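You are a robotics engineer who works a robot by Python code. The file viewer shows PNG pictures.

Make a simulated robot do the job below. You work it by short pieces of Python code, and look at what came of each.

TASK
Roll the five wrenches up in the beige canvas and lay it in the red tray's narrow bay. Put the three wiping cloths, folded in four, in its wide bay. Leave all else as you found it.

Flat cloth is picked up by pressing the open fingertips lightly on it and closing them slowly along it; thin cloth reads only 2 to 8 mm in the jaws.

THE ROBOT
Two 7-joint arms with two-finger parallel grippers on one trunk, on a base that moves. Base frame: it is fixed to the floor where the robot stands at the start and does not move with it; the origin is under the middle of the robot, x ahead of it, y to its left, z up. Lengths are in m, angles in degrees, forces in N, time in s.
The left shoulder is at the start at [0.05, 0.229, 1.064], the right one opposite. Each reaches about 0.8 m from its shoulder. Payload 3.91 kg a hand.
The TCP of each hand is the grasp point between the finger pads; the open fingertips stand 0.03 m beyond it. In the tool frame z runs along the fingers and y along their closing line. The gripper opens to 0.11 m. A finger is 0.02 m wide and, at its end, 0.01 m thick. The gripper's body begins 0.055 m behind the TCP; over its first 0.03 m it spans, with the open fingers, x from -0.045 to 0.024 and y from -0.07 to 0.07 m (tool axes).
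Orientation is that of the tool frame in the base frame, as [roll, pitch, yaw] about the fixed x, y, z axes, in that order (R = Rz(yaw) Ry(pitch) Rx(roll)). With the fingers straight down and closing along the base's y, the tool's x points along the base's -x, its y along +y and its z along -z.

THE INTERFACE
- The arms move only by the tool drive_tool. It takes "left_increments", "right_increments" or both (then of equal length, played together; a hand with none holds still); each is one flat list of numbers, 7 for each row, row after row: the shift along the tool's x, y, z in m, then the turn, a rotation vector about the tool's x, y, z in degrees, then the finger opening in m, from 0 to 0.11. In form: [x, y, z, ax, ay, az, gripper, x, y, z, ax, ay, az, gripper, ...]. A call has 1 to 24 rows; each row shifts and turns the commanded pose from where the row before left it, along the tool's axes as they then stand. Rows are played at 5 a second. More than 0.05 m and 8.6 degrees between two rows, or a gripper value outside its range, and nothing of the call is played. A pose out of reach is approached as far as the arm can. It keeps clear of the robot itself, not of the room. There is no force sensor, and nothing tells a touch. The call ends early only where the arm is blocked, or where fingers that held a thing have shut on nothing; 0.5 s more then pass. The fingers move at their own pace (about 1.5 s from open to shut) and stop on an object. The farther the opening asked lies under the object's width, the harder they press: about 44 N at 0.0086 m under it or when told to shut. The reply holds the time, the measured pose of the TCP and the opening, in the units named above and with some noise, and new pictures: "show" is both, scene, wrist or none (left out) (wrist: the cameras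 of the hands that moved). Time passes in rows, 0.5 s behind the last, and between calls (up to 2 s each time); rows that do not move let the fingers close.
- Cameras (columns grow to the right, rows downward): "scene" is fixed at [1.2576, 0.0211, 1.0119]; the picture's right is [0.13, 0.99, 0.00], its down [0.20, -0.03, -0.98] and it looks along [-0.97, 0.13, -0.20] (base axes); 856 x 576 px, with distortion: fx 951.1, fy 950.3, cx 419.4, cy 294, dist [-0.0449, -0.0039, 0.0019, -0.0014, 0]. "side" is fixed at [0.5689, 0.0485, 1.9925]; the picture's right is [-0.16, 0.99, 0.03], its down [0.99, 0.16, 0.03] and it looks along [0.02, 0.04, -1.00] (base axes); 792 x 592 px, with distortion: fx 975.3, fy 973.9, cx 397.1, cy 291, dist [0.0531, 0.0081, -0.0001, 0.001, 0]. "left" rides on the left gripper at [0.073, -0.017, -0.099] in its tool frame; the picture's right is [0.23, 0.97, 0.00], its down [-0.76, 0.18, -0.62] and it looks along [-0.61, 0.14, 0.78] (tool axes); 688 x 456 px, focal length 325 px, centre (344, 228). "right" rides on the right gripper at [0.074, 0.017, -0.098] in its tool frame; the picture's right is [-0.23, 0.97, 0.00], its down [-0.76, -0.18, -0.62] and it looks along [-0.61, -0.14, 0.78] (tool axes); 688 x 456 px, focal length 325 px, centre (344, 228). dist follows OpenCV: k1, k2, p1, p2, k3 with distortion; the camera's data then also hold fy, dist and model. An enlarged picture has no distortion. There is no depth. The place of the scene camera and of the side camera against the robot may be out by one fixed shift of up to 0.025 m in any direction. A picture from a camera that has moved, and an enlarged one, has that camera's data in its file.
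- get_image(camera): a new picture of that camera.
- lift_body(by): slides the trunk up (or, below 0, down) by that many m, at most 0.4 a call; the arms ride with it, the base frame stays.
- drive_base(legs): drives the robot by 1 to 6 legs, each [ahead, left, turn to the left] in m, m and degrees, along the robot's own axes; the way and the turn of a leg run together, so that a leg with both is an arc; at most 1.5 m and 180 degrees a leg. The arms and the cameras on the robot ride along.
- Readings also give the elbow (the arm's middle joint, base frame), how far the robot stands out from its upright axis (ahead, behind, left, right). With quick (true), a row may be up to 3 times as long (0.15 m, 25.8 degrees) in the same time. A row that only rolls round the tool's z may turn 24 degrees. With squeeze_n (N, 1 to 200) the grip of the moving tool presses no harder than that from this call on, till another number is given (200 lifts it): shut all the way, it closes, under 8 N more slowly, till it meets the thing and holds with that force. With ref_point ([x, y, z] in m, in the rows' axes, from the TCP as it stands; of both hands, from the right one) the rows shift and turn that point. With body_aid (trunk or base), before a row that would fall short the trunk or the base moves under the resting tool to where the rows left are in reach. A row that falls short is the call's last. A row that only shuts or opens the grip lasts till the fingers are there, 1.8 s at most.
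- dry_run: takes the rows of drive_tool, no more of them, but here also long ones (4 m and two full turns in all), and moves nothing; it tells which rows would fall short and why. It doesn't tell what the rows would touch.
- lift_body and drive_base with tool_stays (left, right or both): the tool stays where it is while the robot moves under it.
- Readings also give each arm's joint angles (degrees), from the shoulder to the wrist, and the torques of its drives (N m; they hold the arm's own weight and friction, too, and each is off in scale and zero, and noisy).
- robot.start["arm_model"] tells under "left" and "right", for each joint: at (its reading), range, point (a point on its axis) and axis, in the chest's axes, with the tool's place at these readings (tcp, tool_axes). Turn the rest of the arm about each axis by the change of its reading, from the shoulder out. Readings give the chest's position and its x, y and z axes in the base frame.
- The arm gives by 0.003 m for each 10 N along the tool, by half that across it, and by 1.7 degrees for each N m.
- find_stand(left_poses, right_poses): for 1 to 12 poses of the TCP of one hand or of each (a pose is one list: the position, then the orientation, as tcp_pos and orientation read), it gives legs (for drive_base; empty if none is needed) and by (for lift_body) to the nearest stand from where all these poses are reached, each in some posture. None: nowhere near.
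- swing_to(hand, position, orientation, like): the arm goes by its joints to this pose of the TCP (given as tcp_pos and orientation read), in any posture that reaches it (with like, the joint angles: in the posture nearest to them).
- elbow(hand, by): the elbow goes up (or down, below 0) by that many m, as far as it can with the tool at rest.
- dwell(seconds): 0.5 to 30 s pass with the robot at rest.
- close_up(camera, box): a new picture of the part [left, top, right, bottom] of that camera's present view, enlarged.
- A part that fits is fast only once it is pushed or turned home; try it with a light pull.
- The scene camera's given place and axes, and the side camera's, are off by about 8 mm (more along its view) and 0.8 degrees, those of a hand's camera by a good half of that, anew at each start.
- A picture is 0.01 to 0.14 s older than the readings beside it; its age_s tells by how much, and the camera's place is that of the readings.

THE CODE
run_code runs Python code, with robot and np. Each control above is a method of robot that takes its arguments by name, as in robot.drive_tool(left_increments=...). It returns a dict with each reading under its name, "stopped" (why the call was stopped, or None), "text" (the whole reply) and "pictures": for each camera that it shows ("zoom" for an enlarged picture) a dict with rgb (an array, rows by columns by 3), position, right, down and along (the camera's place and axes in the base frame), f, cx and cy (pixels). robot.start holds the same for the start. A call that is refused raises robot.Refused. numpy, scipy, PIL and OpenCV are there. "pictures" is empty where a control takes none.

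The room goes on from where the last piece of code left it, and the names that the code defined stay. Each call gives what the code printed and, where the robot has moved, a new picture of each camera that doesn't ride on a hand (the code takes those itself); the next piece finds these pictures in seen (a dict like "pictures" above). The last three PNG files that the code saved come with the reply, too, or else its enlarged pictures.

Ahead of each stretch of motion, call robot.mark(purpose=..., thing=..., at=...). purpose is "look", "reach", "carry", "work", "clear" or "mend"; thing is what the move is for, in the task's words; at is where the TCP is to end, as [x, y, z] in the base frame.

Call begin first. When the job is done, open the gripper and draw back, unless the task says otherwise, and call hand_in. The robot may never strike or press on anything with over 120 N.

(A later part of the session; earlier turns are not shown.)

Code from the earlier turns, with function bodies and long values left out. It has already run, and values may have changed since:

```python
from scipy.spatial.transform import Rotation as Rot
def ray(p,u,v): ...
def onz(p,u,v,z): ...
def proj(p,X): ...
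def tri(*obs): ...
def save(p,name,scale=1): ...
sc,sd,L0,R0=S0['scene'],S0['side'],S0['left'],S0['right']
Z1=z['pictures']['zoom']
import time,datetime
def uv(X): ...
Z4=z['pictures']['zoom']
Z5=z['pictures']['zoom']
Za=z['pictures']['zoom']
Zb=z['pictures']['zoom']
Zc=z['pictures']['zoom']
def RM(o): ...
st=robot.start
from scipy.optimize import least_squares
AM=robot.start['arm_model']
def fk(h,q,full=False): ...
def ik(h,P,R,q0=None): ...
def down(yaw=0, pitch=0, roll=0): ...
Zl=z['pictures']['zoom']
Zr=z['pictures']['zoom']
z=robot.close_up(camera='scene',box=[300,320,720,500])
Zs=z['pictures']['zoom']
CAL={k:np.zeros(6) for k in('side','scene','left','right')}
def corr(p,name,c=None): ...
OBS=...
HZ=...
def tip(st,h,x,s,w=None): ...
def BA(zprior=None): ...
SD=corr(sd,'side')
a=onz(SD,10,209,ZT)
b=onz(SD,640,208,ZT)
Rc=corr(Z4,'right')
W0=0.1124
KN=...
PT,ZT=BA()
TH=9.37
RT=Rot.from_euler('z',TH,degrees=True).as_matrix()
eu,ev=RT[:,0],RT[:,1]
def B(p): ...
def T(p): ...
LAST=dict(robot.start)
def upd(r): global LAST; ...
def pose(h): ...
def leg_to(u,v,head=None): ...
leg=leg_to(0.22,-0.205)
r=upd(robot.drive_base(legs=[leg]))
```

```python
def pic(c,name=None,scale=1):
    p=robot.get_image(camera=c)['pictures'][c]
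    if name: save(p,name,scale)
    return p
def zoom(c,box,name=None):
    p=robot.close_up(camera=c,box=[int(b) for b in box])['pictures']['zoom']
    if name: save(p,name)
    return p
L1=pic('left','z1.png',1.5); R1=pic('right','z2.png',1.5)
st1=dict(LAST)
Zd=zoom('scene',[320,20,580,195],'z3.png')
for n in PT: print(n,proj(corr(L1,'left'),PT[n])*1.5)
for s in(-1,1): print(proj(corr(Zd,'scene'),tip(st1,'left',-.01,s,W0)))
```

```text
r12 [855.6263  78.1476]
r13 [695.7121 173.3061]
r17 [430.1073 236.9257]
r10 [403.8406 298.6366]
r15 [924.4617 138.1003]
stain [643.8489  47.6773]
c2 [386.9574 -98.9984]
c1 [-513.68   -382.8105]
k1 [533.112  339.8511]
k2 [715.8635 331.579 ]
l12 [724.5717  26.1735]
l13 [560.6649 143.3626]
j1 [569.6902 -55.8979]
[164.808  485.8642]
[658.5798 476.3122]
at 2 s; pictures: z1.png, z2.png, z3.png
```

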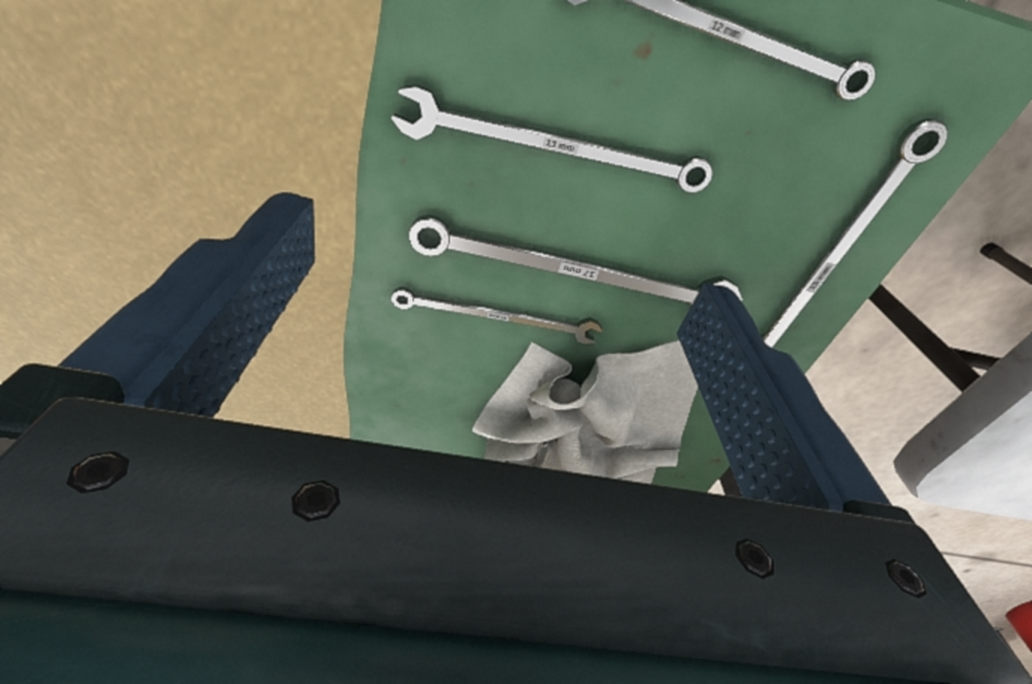

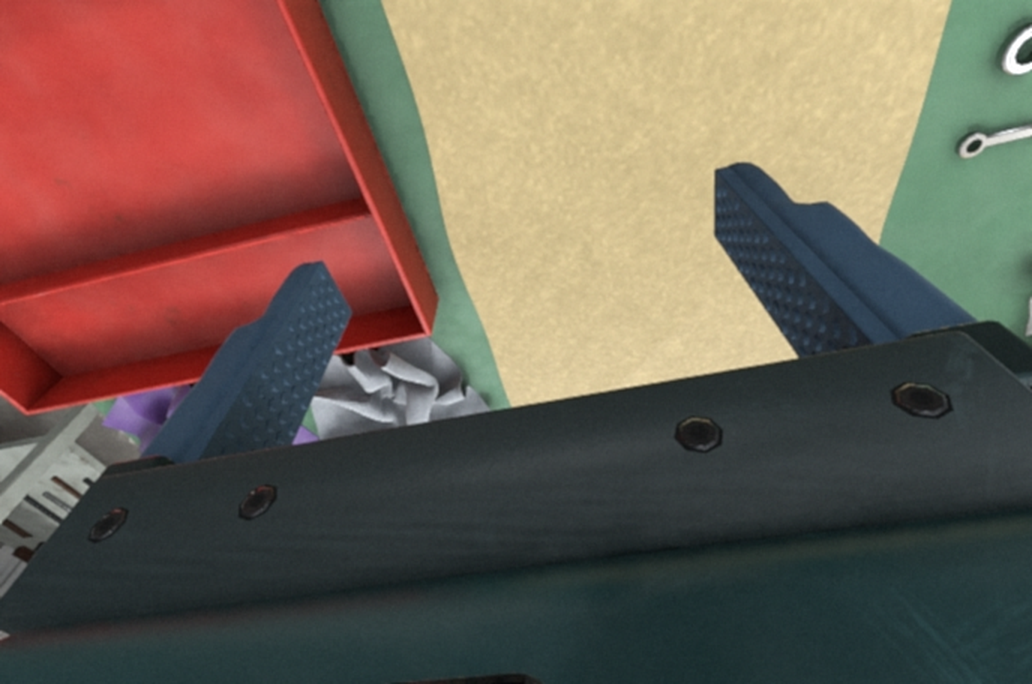

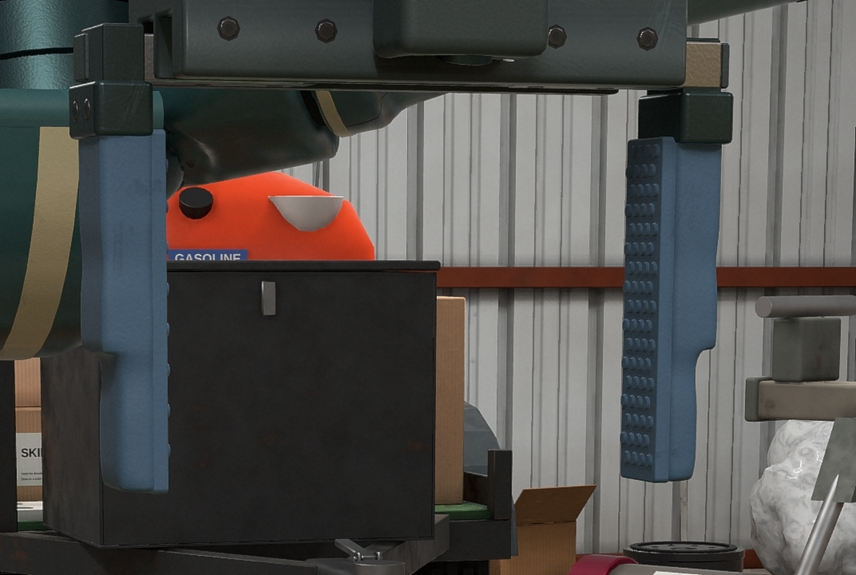

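```python
for n,px in dict(r12=(856,80),r13=(695,175),r17=(428.5,237),r10=(402.5,298),r15=(924,142),stain=(643,50),k1=(532,342),l12=(726,29),l13=(560,146)).items():
    OBS[n].append(('left',L1,px[0]/1.5,px[1]/1.5))
OBS['r10'].append(('right',R1,971/1.5,146/1.5))
KN+=[('scene',Zd,167,491,tip(st1,'left',-.01,-1,W0),.003),('scene',Zd,654,482,tip(st1,'left',-.01,1,W0),.003)]
PT,ZT=BA()
def onT(p,cam,u,v,dz=0): return T(onz(corr(p,cam),u,v,ZT+dz))
def prT(p,cam,X): return proj(corr(p,cam),B(X))
WR={}
for n,(a,b) in {17:((108,391),(570,391)),15:((663,114),(647,531)),13:((449,234),(76,244)),12:((566,101),(217,80)),10:((93,497),(400,488))}.items():
    A_,B_=onT(Z1,'side',*a,.008),onT(Z1,'side',*b,.008); WR[n]=(A_,B_)
    d=B_-A_; print(n,(A_+B_)/2,np.linalg.norm(d),np.degrees(np.arctan2(d[1],d[0])))
for px in((428,334),(25,412),(370,208)): print(onT(R1,'right',px[0]/1.5,px[1]/1.5,.06))

from scipy.interpolate import PchipInterpolator
def par(R):
    # inverse of down(): returns yaw,pitch,roll
    a=Rot.from_matrix(R@np.diag([-1.,1,-1])).as_euler('YXZ',degrees=True); return np.array([a[2],-a[0],a[1]])
def meas(h):
    P,R=pose(h); return np.r_[P,par(R),LAST[h+'_gripper_width']]
CMD={h:meas(h) for h in('left','right')}
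for h in CMD: CMD[h][6]=0.11
def K(u,v,z,yaw=0,pitch=0,roll=0,g=None): return [u,v,z,yaw,pitch,roll,g]
def _fill(h,keys):
    out=[CMD[h].copy()]
    for k in keys:
        k=list(k); out.append(np.array([out[-1][i] if k[i] is None else k[i] for i in range(7)],float))
    return np.array(out)
def _sample(Kk,ns):
    t=np.r_[0,np.cumsum(ns)]
    tt=np.r_[-1,t,t[-1]+1]; KK=np.vstack([Kk[0],Kk,Kk[-1]])
    S=PchipInterpolator(tt,KK)(np.arange(t[-1]+1))
    Lin=np.array([np.interp(np.arange(t[-1]+1),t,Kk[:,i]) for i in range(7)]).T
    S=0.6*S+0.4*Lin; S[:,6]=Lin[:,6]
    return S
def _rows(S):
    rows=[]
    for a,b in zip(S[:-1],S[1:]):
        Ra,Rb=down(*a[3:6]),down(*b[3:6])
        rows.append(np.r_[Ra.T@(b[:3]-a[:3]),np.degrees(Rot.from_matrix(Ra.T@Rb).as_rotvec()),np.clip(b[6],0,0.11)])
    return np.array(rows)
def plan(left=None,right=None,n=None):
    KS={h:_fill(h,k) for h,k in(('left',left),('right',right)) if k}
    m=len(next(iter(KS.values())))-1
    ns=[1]*m if n is None else [x or 1 for x in n]
    for it in range(200):
        SS={h:_sample(k,ns) for h,k in KS.items()}; RW={h:_rows(s) for h,s in SS.items()}
        bad=set(); t=np.cumsum(ns)
        for rw in RW.values():
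            e=np.maximum(np.linalg.norm(rw[:,:3],axis=1)/0.0485,np.linalg.norm(rw[:,3:6],axis=1)/8.45)
            for i in np.where(e>1)[0]: bad.add(int(np.searchsorted(t,i,side='right')))
        if not bad: break
        for b_ in bad: ns[b_]+=1
    return SS,RW,ns
def report(hs=('left','right')):
    for h in hs:
        m=meas(h); print(f"  {h}: meas",m[:3],m[3:6].round(1),round(m[6],4),'| err mm',((m-CMD[h])[:3]*1000).round(1),'deg',(m-CMD[h])[3:6].round(1),'q',np.round(LAST[h+'_joint angles']).astype(int))
def go(left=None,right=None,n=None,dry=False,quiet=False,**kw):
    SS,RW,ns=plan(left,right,n); N=sum(ns)
    if dry:
        r=robot.dry_run(**{h+'_increments':[float(x) for x in rw[:24].ravel()] for h,rw in RW.items()}); print(ns,r['text']); return r
    nch=-(-N//24); cuts=np.linspace(0,N,nch+1).round().astype(int)
    for a,b in zip(cuts[:-1],cuts[1:]):
        t0=time.time()
        r=upd(robot.drive_tool(show='none',**{h+'_increments':[float(x) for x in rw[a:b].ravel()] for h,rw in RW.items()},**kw))
        for h in SS: CMD[h]=SS[h][b].copy()
        if r['stopped']:
            print('STOPPED',r['stopped']); print(r['text']); report(SS); raise RuntimeError('stopped')
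    if not quiet: print('rows',ns,'t',LAST['time_s'],'wall',round(time.time()-t0,1),'chest z',LAST['chest position'][2]); report(SS)
    return r
def mark(p,thing,at): robot.mark(purpose=p,thing=thing,at=[float(x) for x in B(at[:3])])
def force(h):
    # rough hand force (table axes) from torque change against TQ0
    q=np.array(LAST[h+'_joint angles']); P,R=fk(h,q); J=np.array([(fk(h,q+np.eye(7)[i]*0.01)[0]-P)/np.radians(0.01) for i in range(7)])
    return np.linalg.lstsq(J,np.array(LAST[h+'_joint torques'])-TQ0[h],rcond=None)[0]
TQ0={}
c=(WR[17][0]+WR[17][1])/2; c=c+[0,0.004,0]
ZG=ZT+0.03
mark('reach','the 17 mm wrench',[c[0],c[1],ZG+0.035])
go(left=[K(c[0],c[1],ZG+0.035,-90,g=0.04)],right=[K(0.63,-0.58,1.13,0,g=0.11)])
L2=pic('left','z1.png',1.5); R2=pic('right','z2.png',1.5)
print(prT(L2,'left',c)*1.5)
```

```text
side [ 0.0044 -0.0086  0.0026] [0.1642 0.4179 0.2563]
scene [0.0015 0.0071 0.0095] [-0.2663  0.3606 -0.0875]
left [-0.0004 -0.0013  0.0048] [ 0.1546  0.1748 -0.2236]
right [0.0007 0.0057 0.0042] [-0.717  -0.1077  0.3485]
table z 0.7776840659746552 rms 0.431025250127027
17 [0.6753 0.1048 0.7857] 0.2354050743038539 89.48446974973564
15 [0.6419 0.2662 0.7857] 0.2129679027613453 -2.2296570688391855
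13 [0.5978 0.066  0.7857] 0.18934775018940017 -88.84061737867613
12 [0.523  0.1318 0.7857] 0.1779305887566691 -93.65744501590103
10 [0.7264 0.0572 0.7857] 0.15614828264378552 91.0694052067822
[ 0.7543 -0.3978  0.8377]
[ 0.752  -0.7511  0.8377]
[ 0.6549 -0.3984  0.8377]
rows [14] t 5.7 wall 2.1 chest z 1.064
  left: meas [0.6759 0.1083 0.8425] [-90.   -0.1  -0.2] 0.0403 | err mm [ 0.6 -0.5 -0.2] deg [ 0.  -0.1 -0.2] q [ 92  60 -99 101  90 -83 -49]
  right: meas [ 0.6293 -0.5799  1.1298] [ 0.   0.  -0.1] 0.1099 | err mm [-0.7  0.1 -0.2] deg [ 0.   0.  -0.1] q [ 139   61 -109   88  -67  115 -152]
[514.3105 234.0473]
at 6 s; pictures: scene, side, z1.png, z2.png
```

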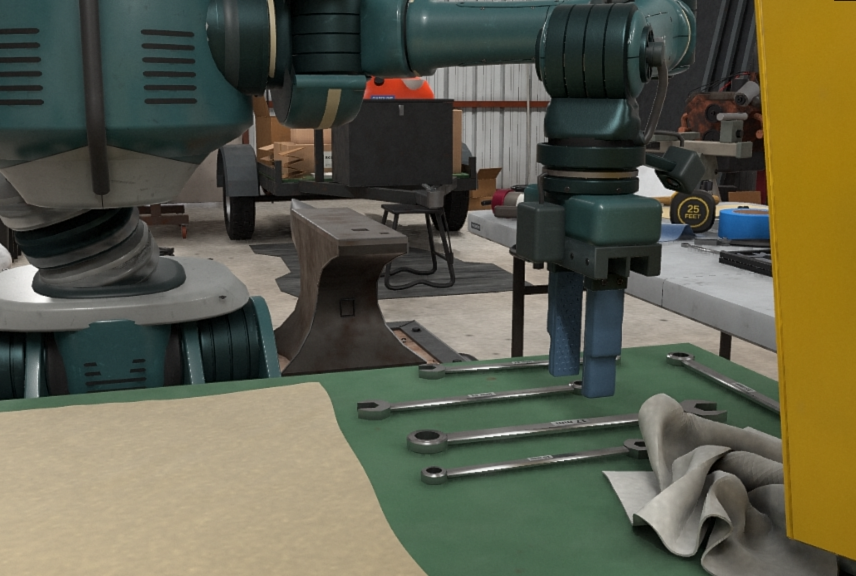

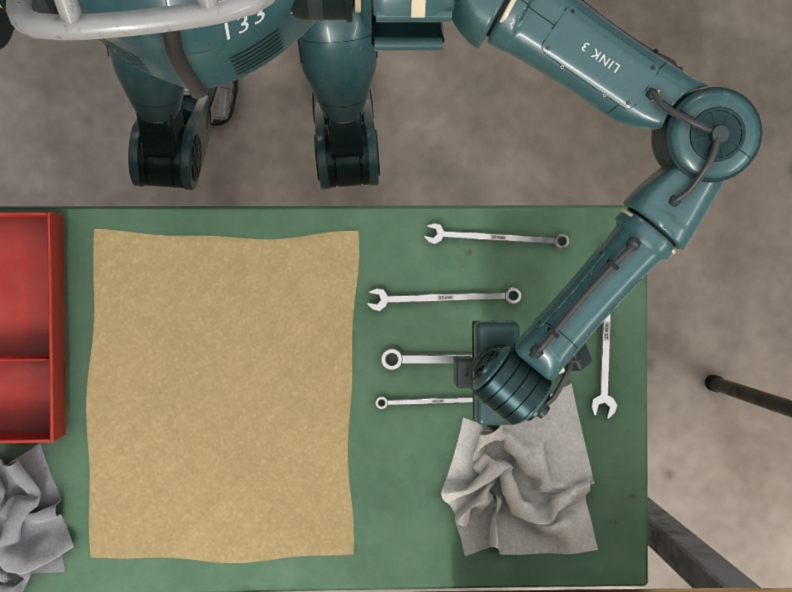

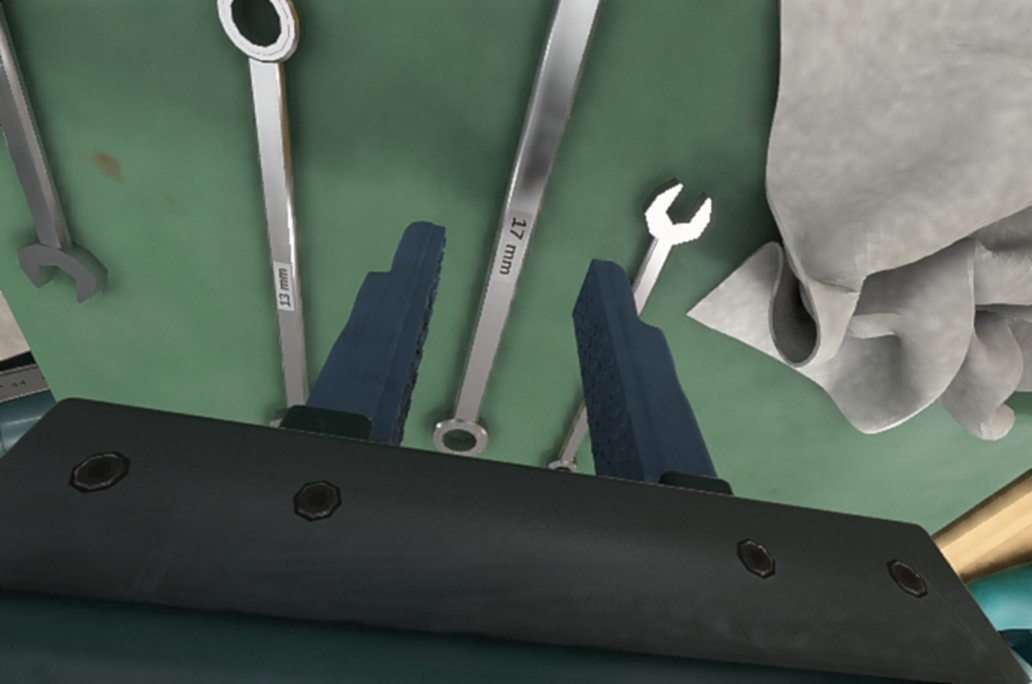

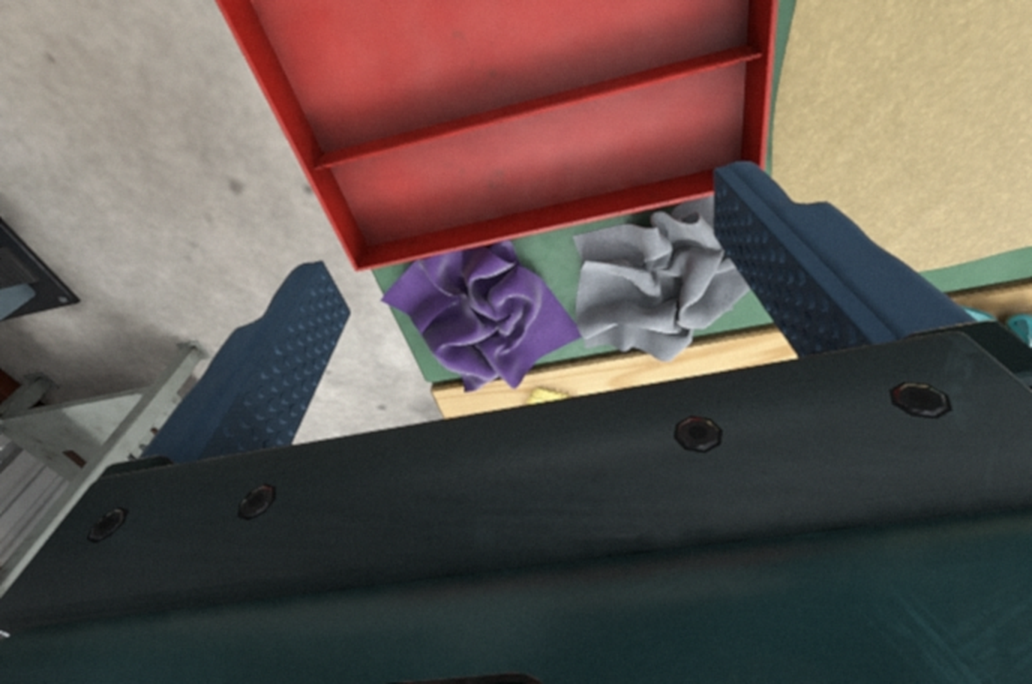

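```python
st2=dict(LAST)
for n,px in dict(r13=(257,18),r17=(460,433),stain=(106,166),k1=(688,314),l13=(285,287)).items():
    OBS[n].append(('left',L2,px[0]/1.5,px[1]/1.5))
PT,ZT=BA()
Ze=zoom('scene',[500,330,680,451],'z1.png')
for s in(-1,1):
    for x in(-.01,.01): print(s,x,proj(corr(Ze,'scene'),tip(st2,'left',x,s,0.0427)))
R2z=zoom('right',[230,100,530,300],'z2.png')
for px in((357,269),(315,166),(762,55),(430,381)): print(onT(R2,'right',px[0]/1.5,px[1]/1.5,.06),onT(R2,'right',px[0]/1.5,px[1]/1.5,0))
```

```text
side [ 0.0047 -0.0092  0.0011] [0.1135 0.4256 0.216 ]
scene [0.0027 0.0077 0.008 ] [-0.2525  0.3065 -0.1377]
left [-0.0008 -0.0013  0.0051] [ 0.1183  0.3107 -0.2289]
right [0.0007 0.0056 0.0042] [-0.7533 -0.0814  0.3482]
table z 0.777234335443136 rms 0.4529373678620634
-1 -0.01 [246.1324 216.2882]
-1 0.01 [368.5273 205.879 ]
1 -0.01 [376.4104 300.9143]
1 0.01 [505.3507 289.0698]
[ 0.7547 -0.7604  0.8372] [ 0.7842 -0.7906  0.7772]
[ 0.6592 -0.7518  0.8372] [ 0.6741 -0.7806  0.7772]
[ 0.662  -0.41    0.8372] [ 0.6773 -0.3864  0.7772]
[ 0.9058 -0.744   0.8372] [ 0.9585 -0.7716  0.7772]
at 6 s; pictures: z1.png, z2.png
```

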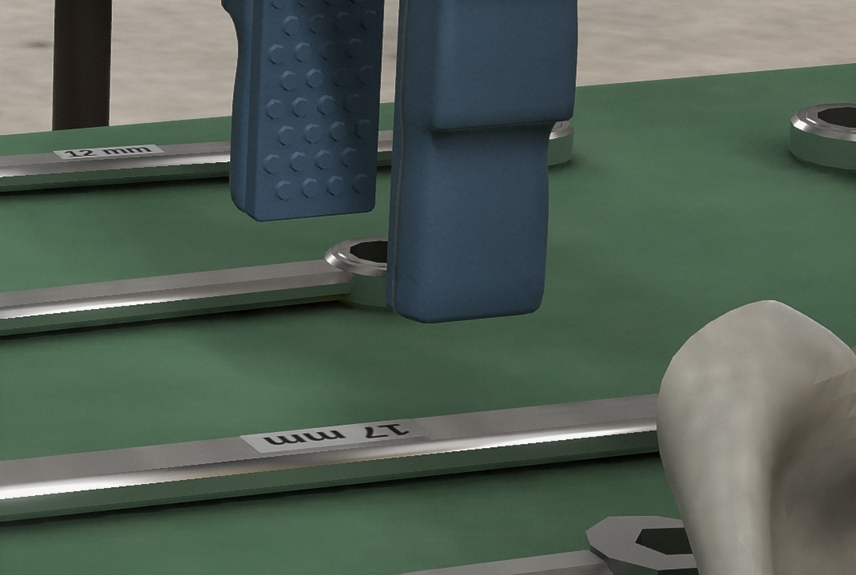

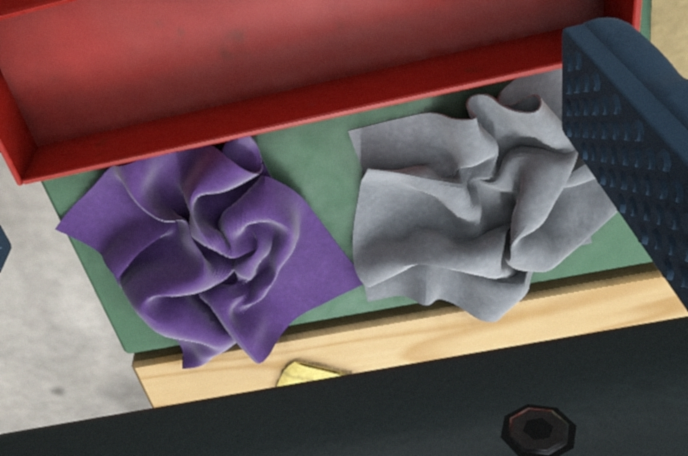

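```python
ZT=0.7775; ZG=ZT+0.03+0.0007
N_=None
def grip(h,g,**kw):
    k=[None]*6+[g]
    return go(**{h:[k]},**kw)
mark('reach','the 17 mm wrench',[c[0],c[1],ZG])
TQ0['left']=np.array(LAST['left_joint torques'])
go(left=[K(c[0],c[1],ZG,-90.5,g=0.03)],n=[3])
print(force('left'))
grip('left',0.0,squeeze_n=40)
L3=pic('left','z1.png')
```

```text
rows [3] t 6.8 wall 0.9 chest z 1.0641
  left: meas [0.6757 0.1082 0.8097] [-90.5  -0.   -0.1] 0.0297 | err mm [ 0.5 -0.5  1.5] deg [ 0.  -0.  -0.1] q [  89   60 -100  100   87  -79  -50]
[-0.7499 -0.1723 -3.6766]
rows [1] t 7.5 wall 0.7 chest z 1.064
  left: meas [0.677  0.1082 0.8095] [-90.6   0.4  -0. ] 0.0115 | err mm [ 1.7 -0.5  1.3] deg [-0.1  0.4 -0. ] q [  90   60 -102  100   88  -78  -50]
at 8 s; pictures: scene, side, z1.png
```

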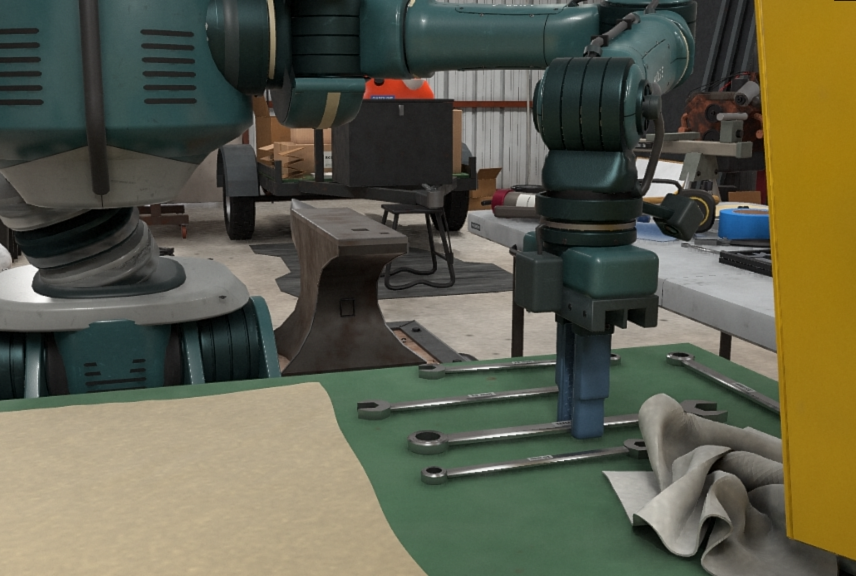

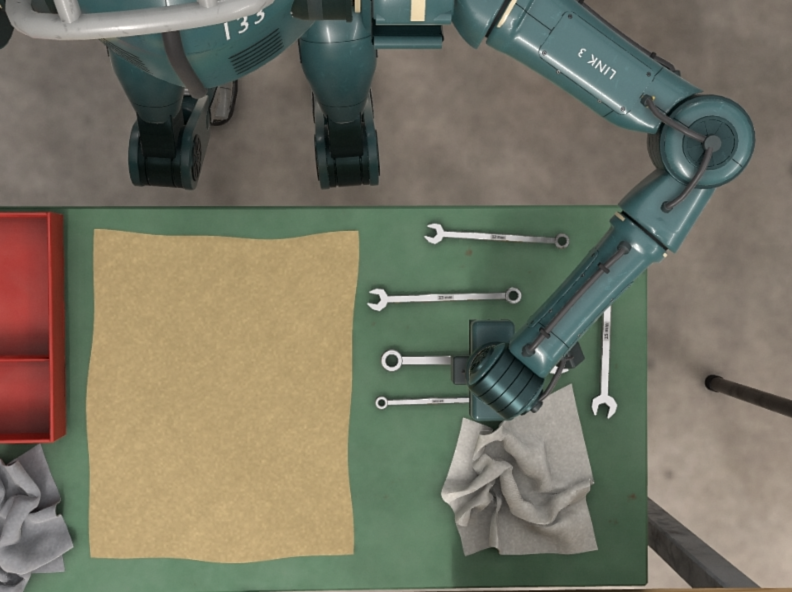

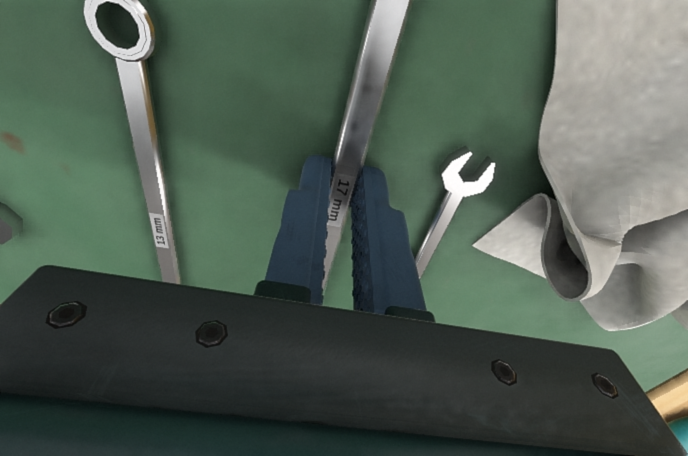

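```python
ZC=0.8100
tgt=[0.659,-0.201,ZC+0.003]
mark('carry','the 17 mm wrench',tgt)
go(left=[K(c[0],c[1]-0.01,ZC+0.045,-90.3),K(0.66,-0.18,ZC+0.045,-90),K(*tgt,-90)],n=[3,7,4])
print(force('left'))
Zf=zoom('scene',[0,300,400,570],'z1.png')
```

```text
rows [3, 8, 4] t 10.9 wall 4.2 chest z 1.0631
  left: meas [ 0.6601 -0.2011  0.8127] [-90.   -0.1  -0.3] 0.0115 | err mm [ 1.1 -0.1 -0.3] deg [ 0.  -0.1 -0.3] q [ 88  14 -99  90  89 -80 -13]
[-1.0295  0.8181  5.2691]
at 11 s; pictures: scene, side, z1.png
```

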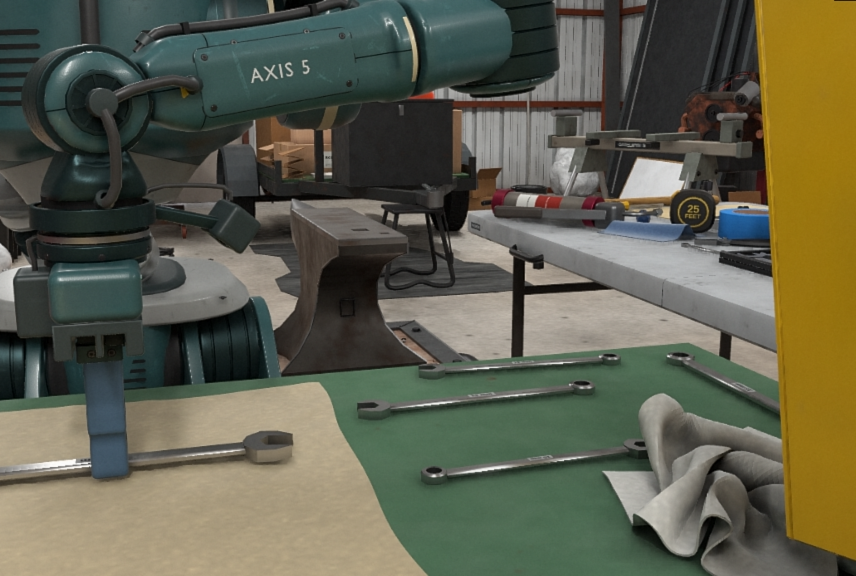

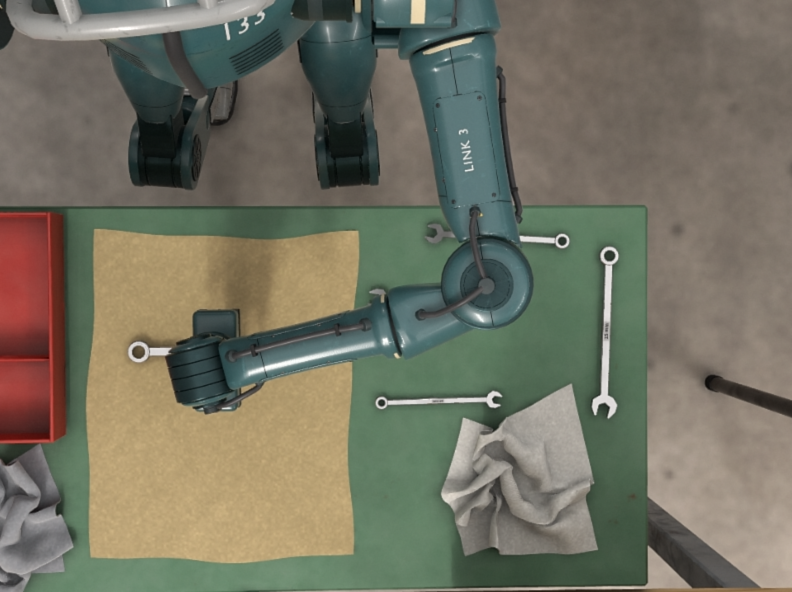

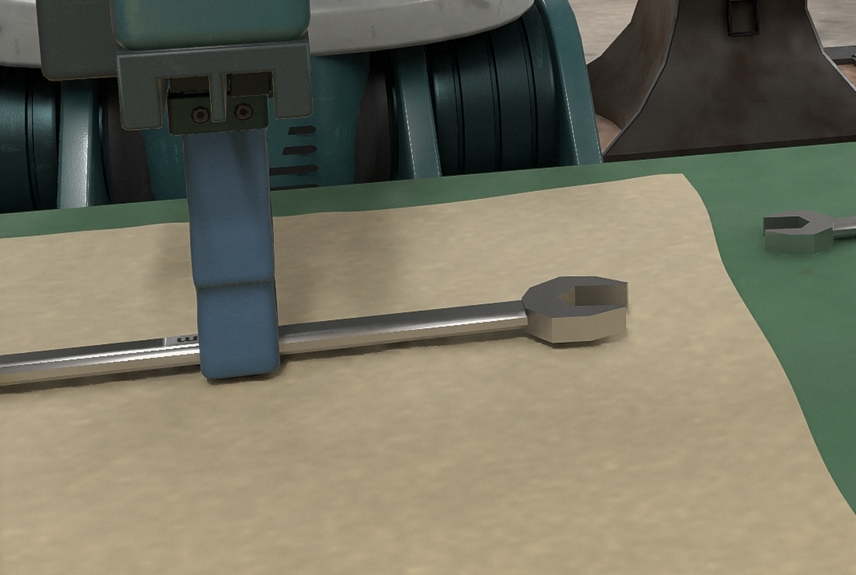

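```python
def cen(n,off=0.003):
    a,b=WR[n]; d=(b-a)/np.linalg.norm(b-a); return (a+b)/2+off*d, np.degrees(np.arctan2(d[1],d[0]))
mark('clear','the 17 mm wrench',[0.659,-0.201,ZC+0.002])
go(left=[K(N_,N_,ZC+0.0017,-90),K(N_,N_,N_,-90,g=0.022)],n=[1,2],quiet=True)
c,an=cen(15)
mark('reach','the 15 mm wrench',[c[0],c[1],ZC+0.0005])
go(left=[K(0.659,-0.195,ZC+0.04,-88,g=0.03),K(c[0],c[1]-0.005,ZC+0.04,an,g=0.034),K(c[0],c[1],ZC+0.0005,an,g=0.03)],n=[2,12,4])
L4=pic('left','z1.png')
```

```text
rows [2, 13, 4] t 16.2 wall 2.9 chest z 1.0641
  left: meas [0.6454 0.2657 0.8099] [-2.4 -0.  -0.3] 0.0297 | err mm [ 0.4 -0.4 -0.6] deg [-0.1 -0.  -0.3] q [  90   77 -102   92   90  -78   13]
at 16 s; pictures: scene, side, z1.png
```

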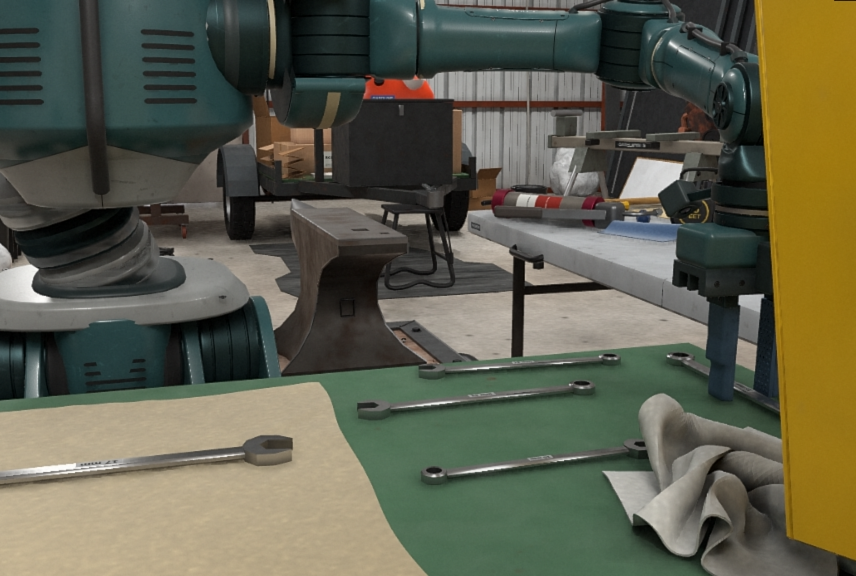

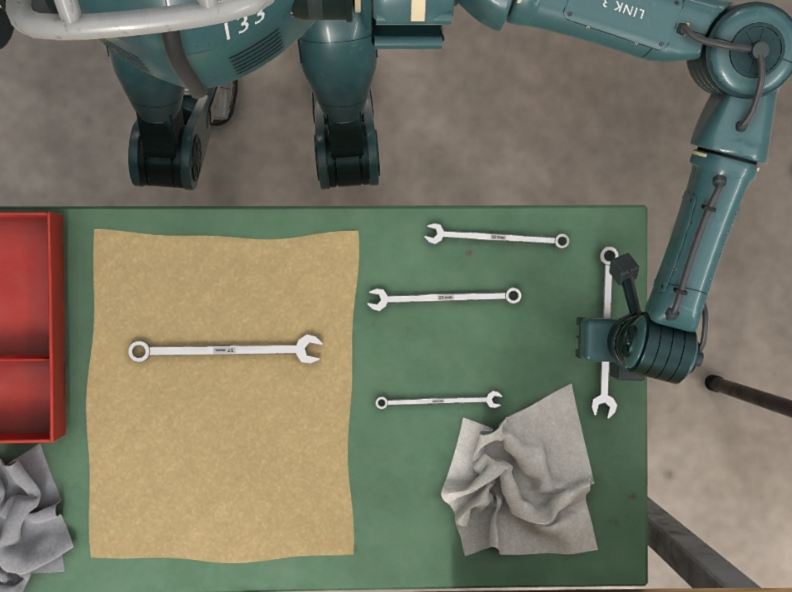

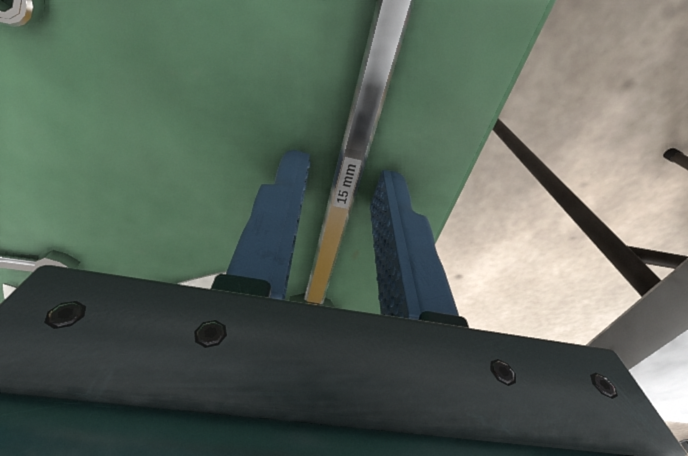

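```python
p=seen['side']; a,b=onT(p,'side',139,352,.01),onT(p,'side',312,349,.01); print(a,b)
U17=(a[0]+b[0])/2; A17=np.degrees(np.arctan2(*(b-a)[[1,0]]))-180; print(U17,A17)
grip('left',0.0)
tgt=[U17-0.0305,-0.208,ZC+0.002]
mark('carry','the 15 mm wrench',tgt)
go(left=[K(c[0]-0.003,c[1]-0.01,ZC+0.055,-5),K(tgt[0],-0.195,ZC+0.045,A17),K(*tgt,A17)],n=[3,11,4])
Zf=zoom('scene',[0,300,400,570],'z1.png'); L4=pic('left','z2.png')
```

```text
[ 0.6626 -0.3088  0.7875] [ 0.6608 -0.0984  0.7875]
0.661710491493698 -89.5085524435172
rows [1] t 17.0 wall 0.6 chest z 1.0641
  left: meas [0.6454 0.2658 0.8099] [-2.4  0.1 -0.3] 0.0101 | err mm [ 0.4 -0.3 -0.6] deg [-0.1  0.1 -0.3] q [  90   77 -102   92   90  -78   13]
rows [3, 13, 4] t 21.5 wall 5.6 chest z 1.0619
  left: meas [ 0.6314 -0.2085  0.811 ] [-89.3   0.2  -0.1] 0.0101 | err mm [ 0.2 -0.5 -1. ] deg [ 0.2  0.2 -0.1] q [  89   14 -100   96   88  -80   -6]
at 21 s; pictures: scene, side, z1.png, z2.png
```

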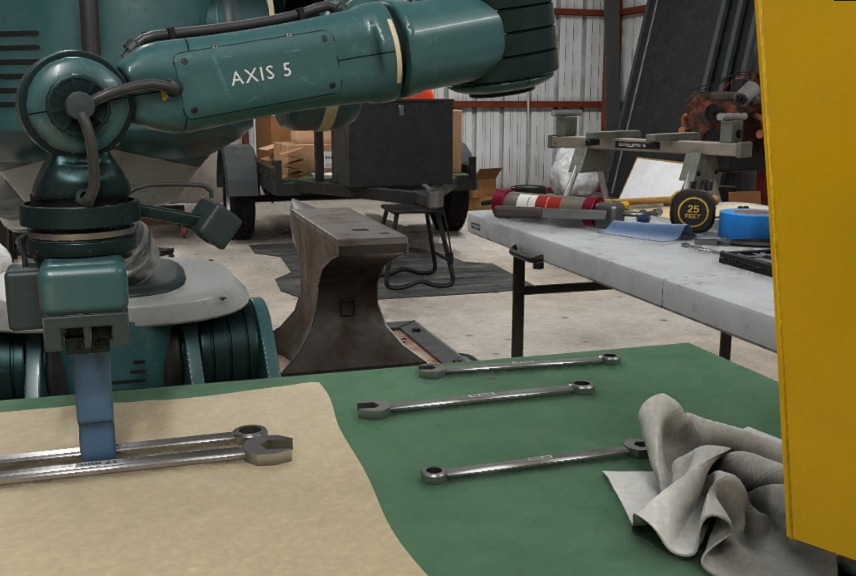

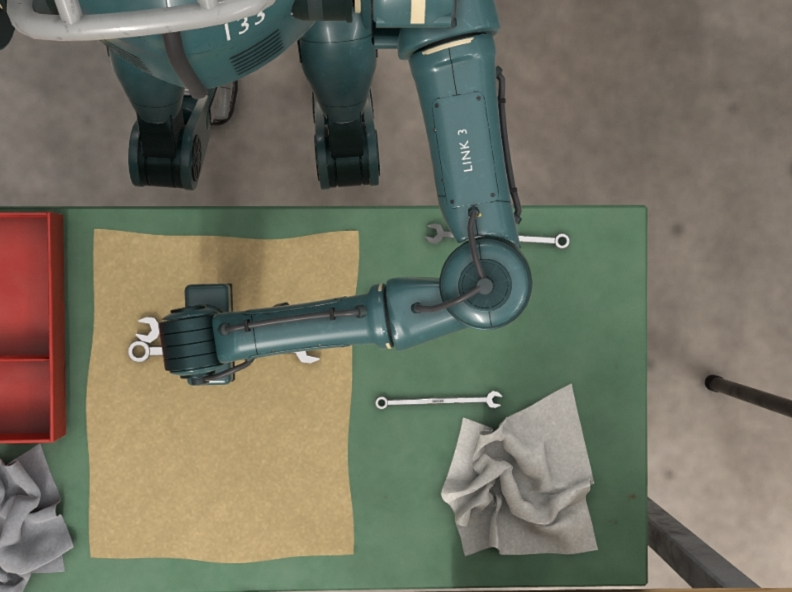

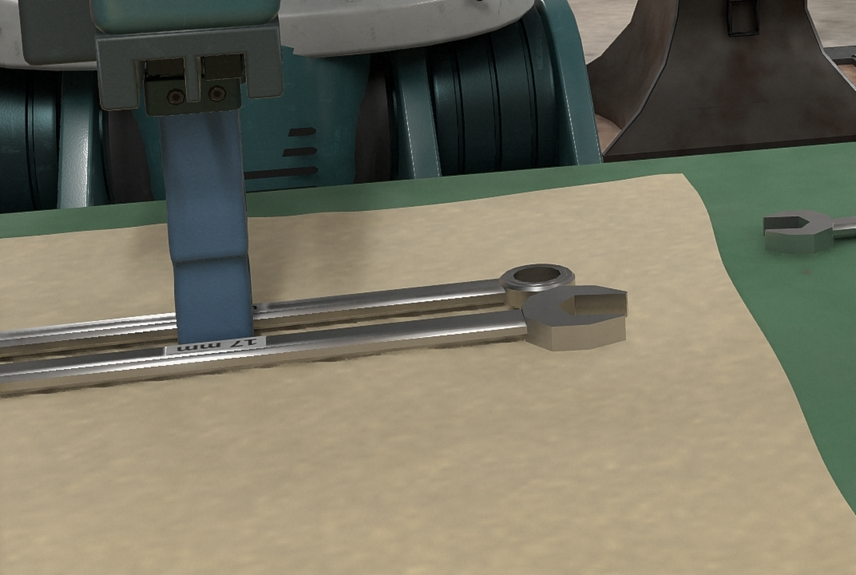

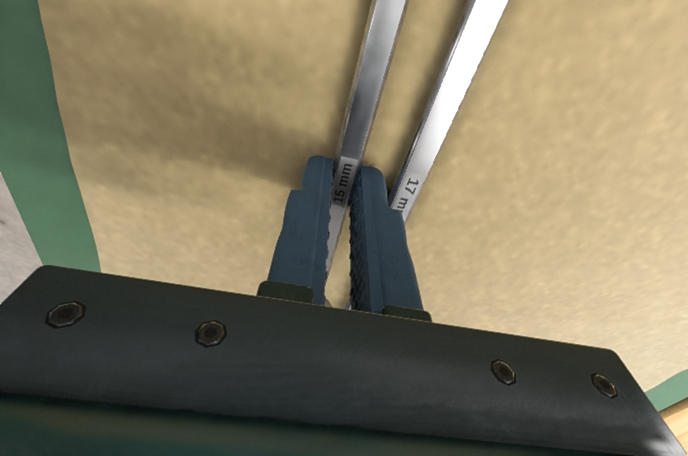

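```python
def fetch(n,prev,yaw,dz=0.0003):
    mark('clear',f'the {prev} mm wrench',CMD['left'][:3]+[0,0,0.035])
    grip('left',0.018,quiet=True)
    c,an=cen(n); s=CMD['left']
    mark('reach',f'the {n} mm wrench',[c[0],c[1],ZC+dz])
    go(left=[K(s[0],s[1]+0.003,ZC+0.048,s[3],g=0.019),K(c[0],c[1]-0.005,ZC+0.04,yaw,g=0.034),K(c[0],c[1],ZC+dz,yaw,g=0.028)],n=[3,7,4])
def bring(n,tgt,yaw):
    s=CMD['left']
    mark('carry',f'the {n} mm wrench',tgt)
    go(left=[K(s[0],s[1]-0.005,ZC+0.045,s[3]),K(tgt[0],tgt[1]+0.008,ZC+0.052,yaw),K(*tgt,yaw)],n=[3,7,4])
fetch(13,15,cen(13)[1])
p=pic('side'); 
r=grip('left',0.0)
assert 0.006<LAST['left_gripper_width']<0.012
bring(13,[U17-0.0155,-0.207,ZC+0.0125],A17)
Zf=zoom('scene',[0,300,400,570],'z1.png'); L4=pic('left','z2.png')
```

```text
rows [3, 7, 4] t 25.3 wall 2.9 chest z 1.0638
  left: meas [0.5978 0.0629 0.81  ] [-88.8  -0.2  -0.1] 0.029 | err mm [-0.1 -0.1 -0.3] deg [ 0.1 -0.2 -0.1] q [  90   64 -103  120   84  -79  -32]
rows [1] t 26.1 wall 0.6 chest z 1.0638
  left: meas [0.5979 0.0629 0.8101] [-88.8  -0.1  -0.1] 0.0088 | err mm [ 0.  -0.1 -0.2] deg [ 0.1 -0.1 -0.1] q [  90   64 -103  120   84  -79  -32]
STOPPED stopped in row 4 (left hand): the held thing left the tool; the commanded pose is now the measured one
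time_s: 27.2
left_tcp_pos: [0.5848, 0.1438, 0.8554]
left_orientation: [-179.9, 0.0, 100.6]
left_gripper_width: 0.0
left_joint angles: [94.4, 61.9, -98.8, 121.2, 89.4, -84.8, -29.7]
left_joint torques: [8.39, -0.91, 7.73, -1.1, 0.08, 0.03, -0.06]
left_elbow: [0.3761, 0.3588, 1.0731]
right_tcp_pos: [0.7158, -0.47, 1.1298]
right_orientation: [-179.9, 0.0, -170.6]
right_gripper_width: 0.1099
right_joint angles: [138.7, 60.8, -108.6, 87.8, -67.4, 115.2, -151.7]
right_joint torques: [8.92, -6.41, 5.17, -1.3, 0.01, -0.11, -0.06]
right_elbow: [0.492, -0.6189, 1.1861]
left joints allow a turn about the tool's z of: [140.0, -200.0]
trunk travel left (down, up): [-0.284, 0.219]
robot x, y, heading: [0.2492, -0.1601, 9.6]
stands out: [0.46, 0.3, 0.56, 0.56]
chest position: [0.2479, -0.1627, 1.0638]
chest axes: [[0.9862, 0.1657, -0.0003], [-0.1657, 0.9862, 0.0003], [0.0003, -0.0003, 1.0]]
stopped in row 4 (left hand): the held thing left the tool; the commanded pose is now the measured one
  left: meas [0.6004 0.0467 0.8554] [-88.8  -0.1  -0. ] 0.0 | err mm [-45.8 253.7  32.9] deg [ 0.7 -0.1 -0. ] q [ 94  62 -99 121  89 -85 -30]
Traceback (most recent call last):
  File "code15", line 16, in <module>
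    bring(13,[U17-0.0155,-0.207,ZC+0.0125],A17)
    ~~~~~^^^^^^^^^^^^^^^^^^^^^^^^^^^^^^^^^^^^^^
  File "code15", line 11, in bring
    go(left=[K(s[0],s[1]-0.005,ZC+0.045,s[3]),K(tgt[0],tgt[1]+0.008,ZC+0.052,yaw),K(*tgt,yaw)],n=[3,7,4])
    ~~^^^^^^^^^^^^^^^^^^^^^^^^^^^^^^^^^^^^^^^^^^^^^^^^^^^^^^^^^^^^^^^^^^^^^^^^^^^^^^^^^^^^^^^^^^^^^^^^^^^
  File "code9", line 68, in go
    print('STOPPED',r['stopped']); print(r['text']); report(SS); raise RuntimeError('stopped')
                                                                 ^^^^^^^^^^^^^^^^^^^^^^^^^^^^^
RuntimeError: stopped
at 27 s; pictures: scene, side
```

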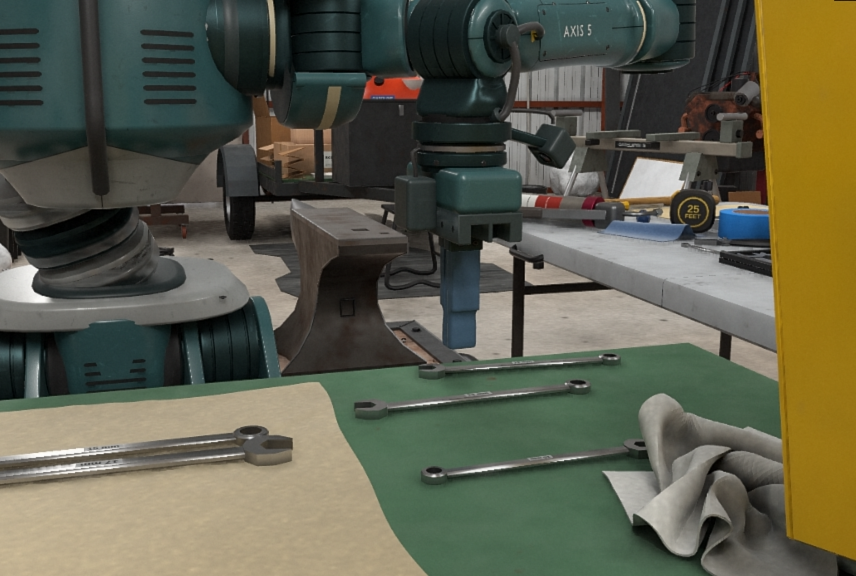

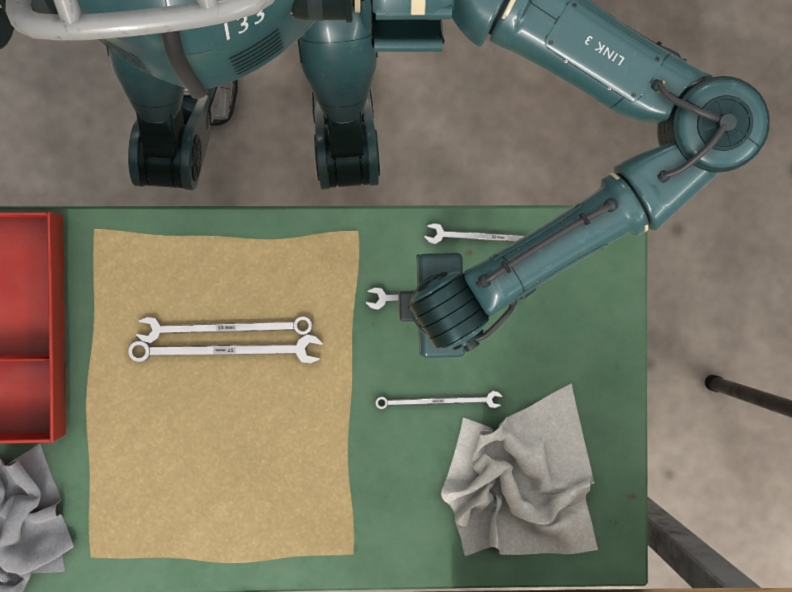

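```python
def resync(h):
    g=CMD[h][6]; CMD[h]=meas(h); CMD[h][6]=g
resync('left')
p=seen['scene']; print(onT(p,'scene',578,384,.009),T(PT['r13']))
c,an=cen(13); c=c+[-0.001,-0.002,0]
mark('mend','the 13 mm wrench',[c[0],c[1],ZC-0.002])
go(left=[K(c[0],c[1]-0.003,ZC+0.025,an,0,0,g=0.028),K(c[0],c[1],ZC-0.002,an,g=0.028)],n=[3,3])
Zf=zoom('scene',[380,350,540,458],'z1.png'); L4=pic('left','z2.png')
```

```text
[0.6008 0.1461 0.7865] [0.5962 0.1516 0.7854]
rows [3, 3] t 28.6 wall 1.0 chest z 1.0639
  left: meas [0.5961 0.0612 0.81  ] [-88.8   0.   -0.1] 0.0283 | err mm [-0.8  0.2  2. ] deg [ 0.1  0.  -0.1] q [  89   64 -102  121   83  -80  -32]
at 29 s; pictures: scene, side, z1.png, z2.png
```

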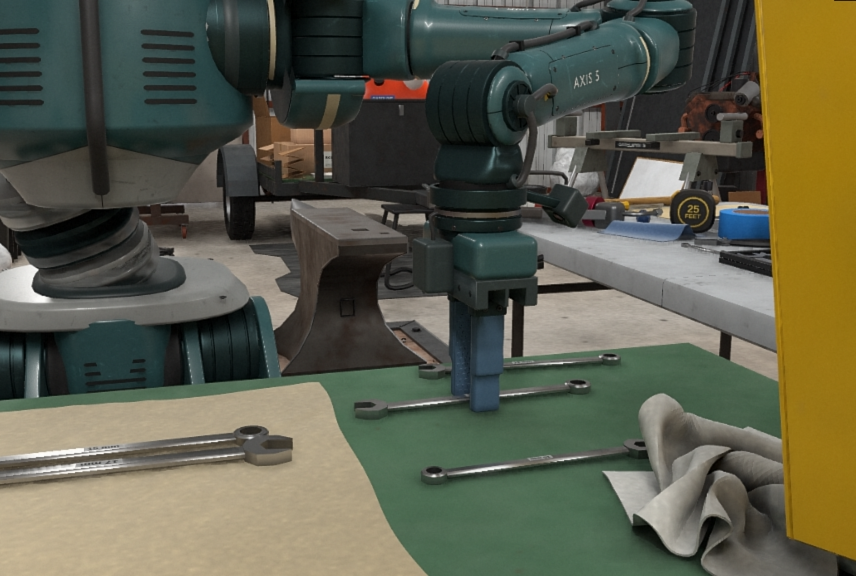

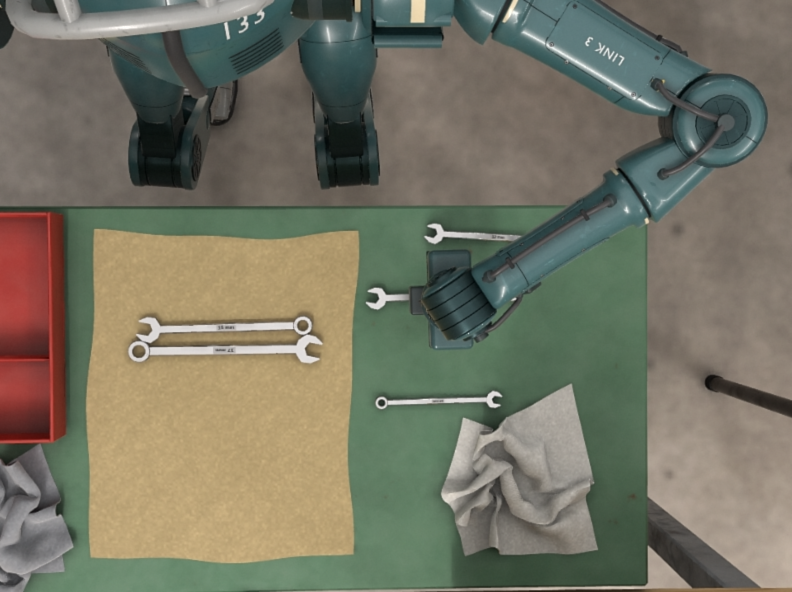

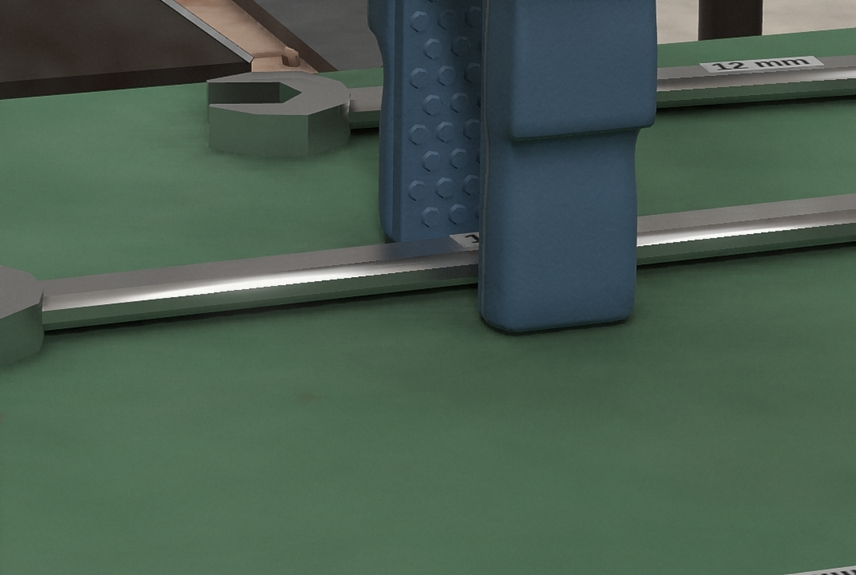

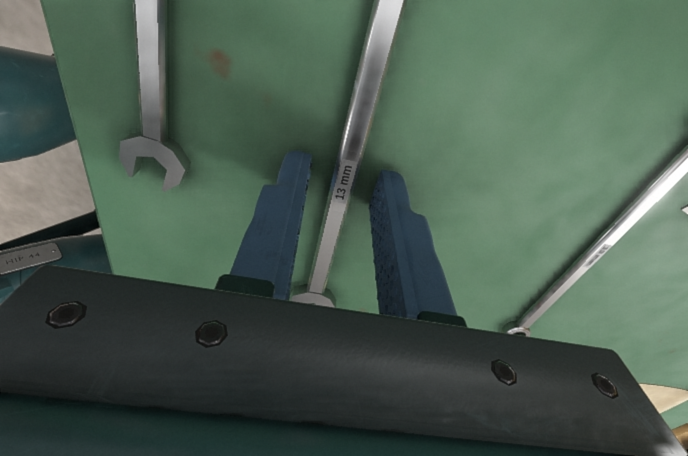

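```python
grip('left',0.0,squeeze_n=15)
Zf=zoom('left',[290,130,410,210],'z1.png')
s=CMD['left']; tgt=[U17-0.0155,-0.207,ZC+0.0125]
mark('carry','the 13 mm wrench',tgt)
go(left=[K(s[0],s[1],ZC+0.012,s[3]),K(s[0],s[1]-0.005,ZC+0.035,s[3])],n=[3,2])
Zf=zoom('scene',[340,320,640,522],'z2.png')
```

```text
rows [1] t 30.4 wall 1.4 chest z 1.0638
  left: meas [0.5983 0.0614 0.8095] [-88.6   0.3   0.1] 0.0091 | err mm [1.4 0.4 1.5] deg [0.3 0.3 0.1] q [  89   64 -101  120   83  -80  -31]
rows [3, 2] t 31.8 wall 1.5 chest z 1.0638
  left: meas [0.596  0.0559 0.8452] [-88.7  -0.2   0.3] 0.0091 | err mm [-0.9 -0.1  0.2] deg [ 0.2 -0.2  0.3] q [ 92  64 -98 122  88 -84 -30]
at 32 s; pictures: scene, side, z1.png, z2.png
```

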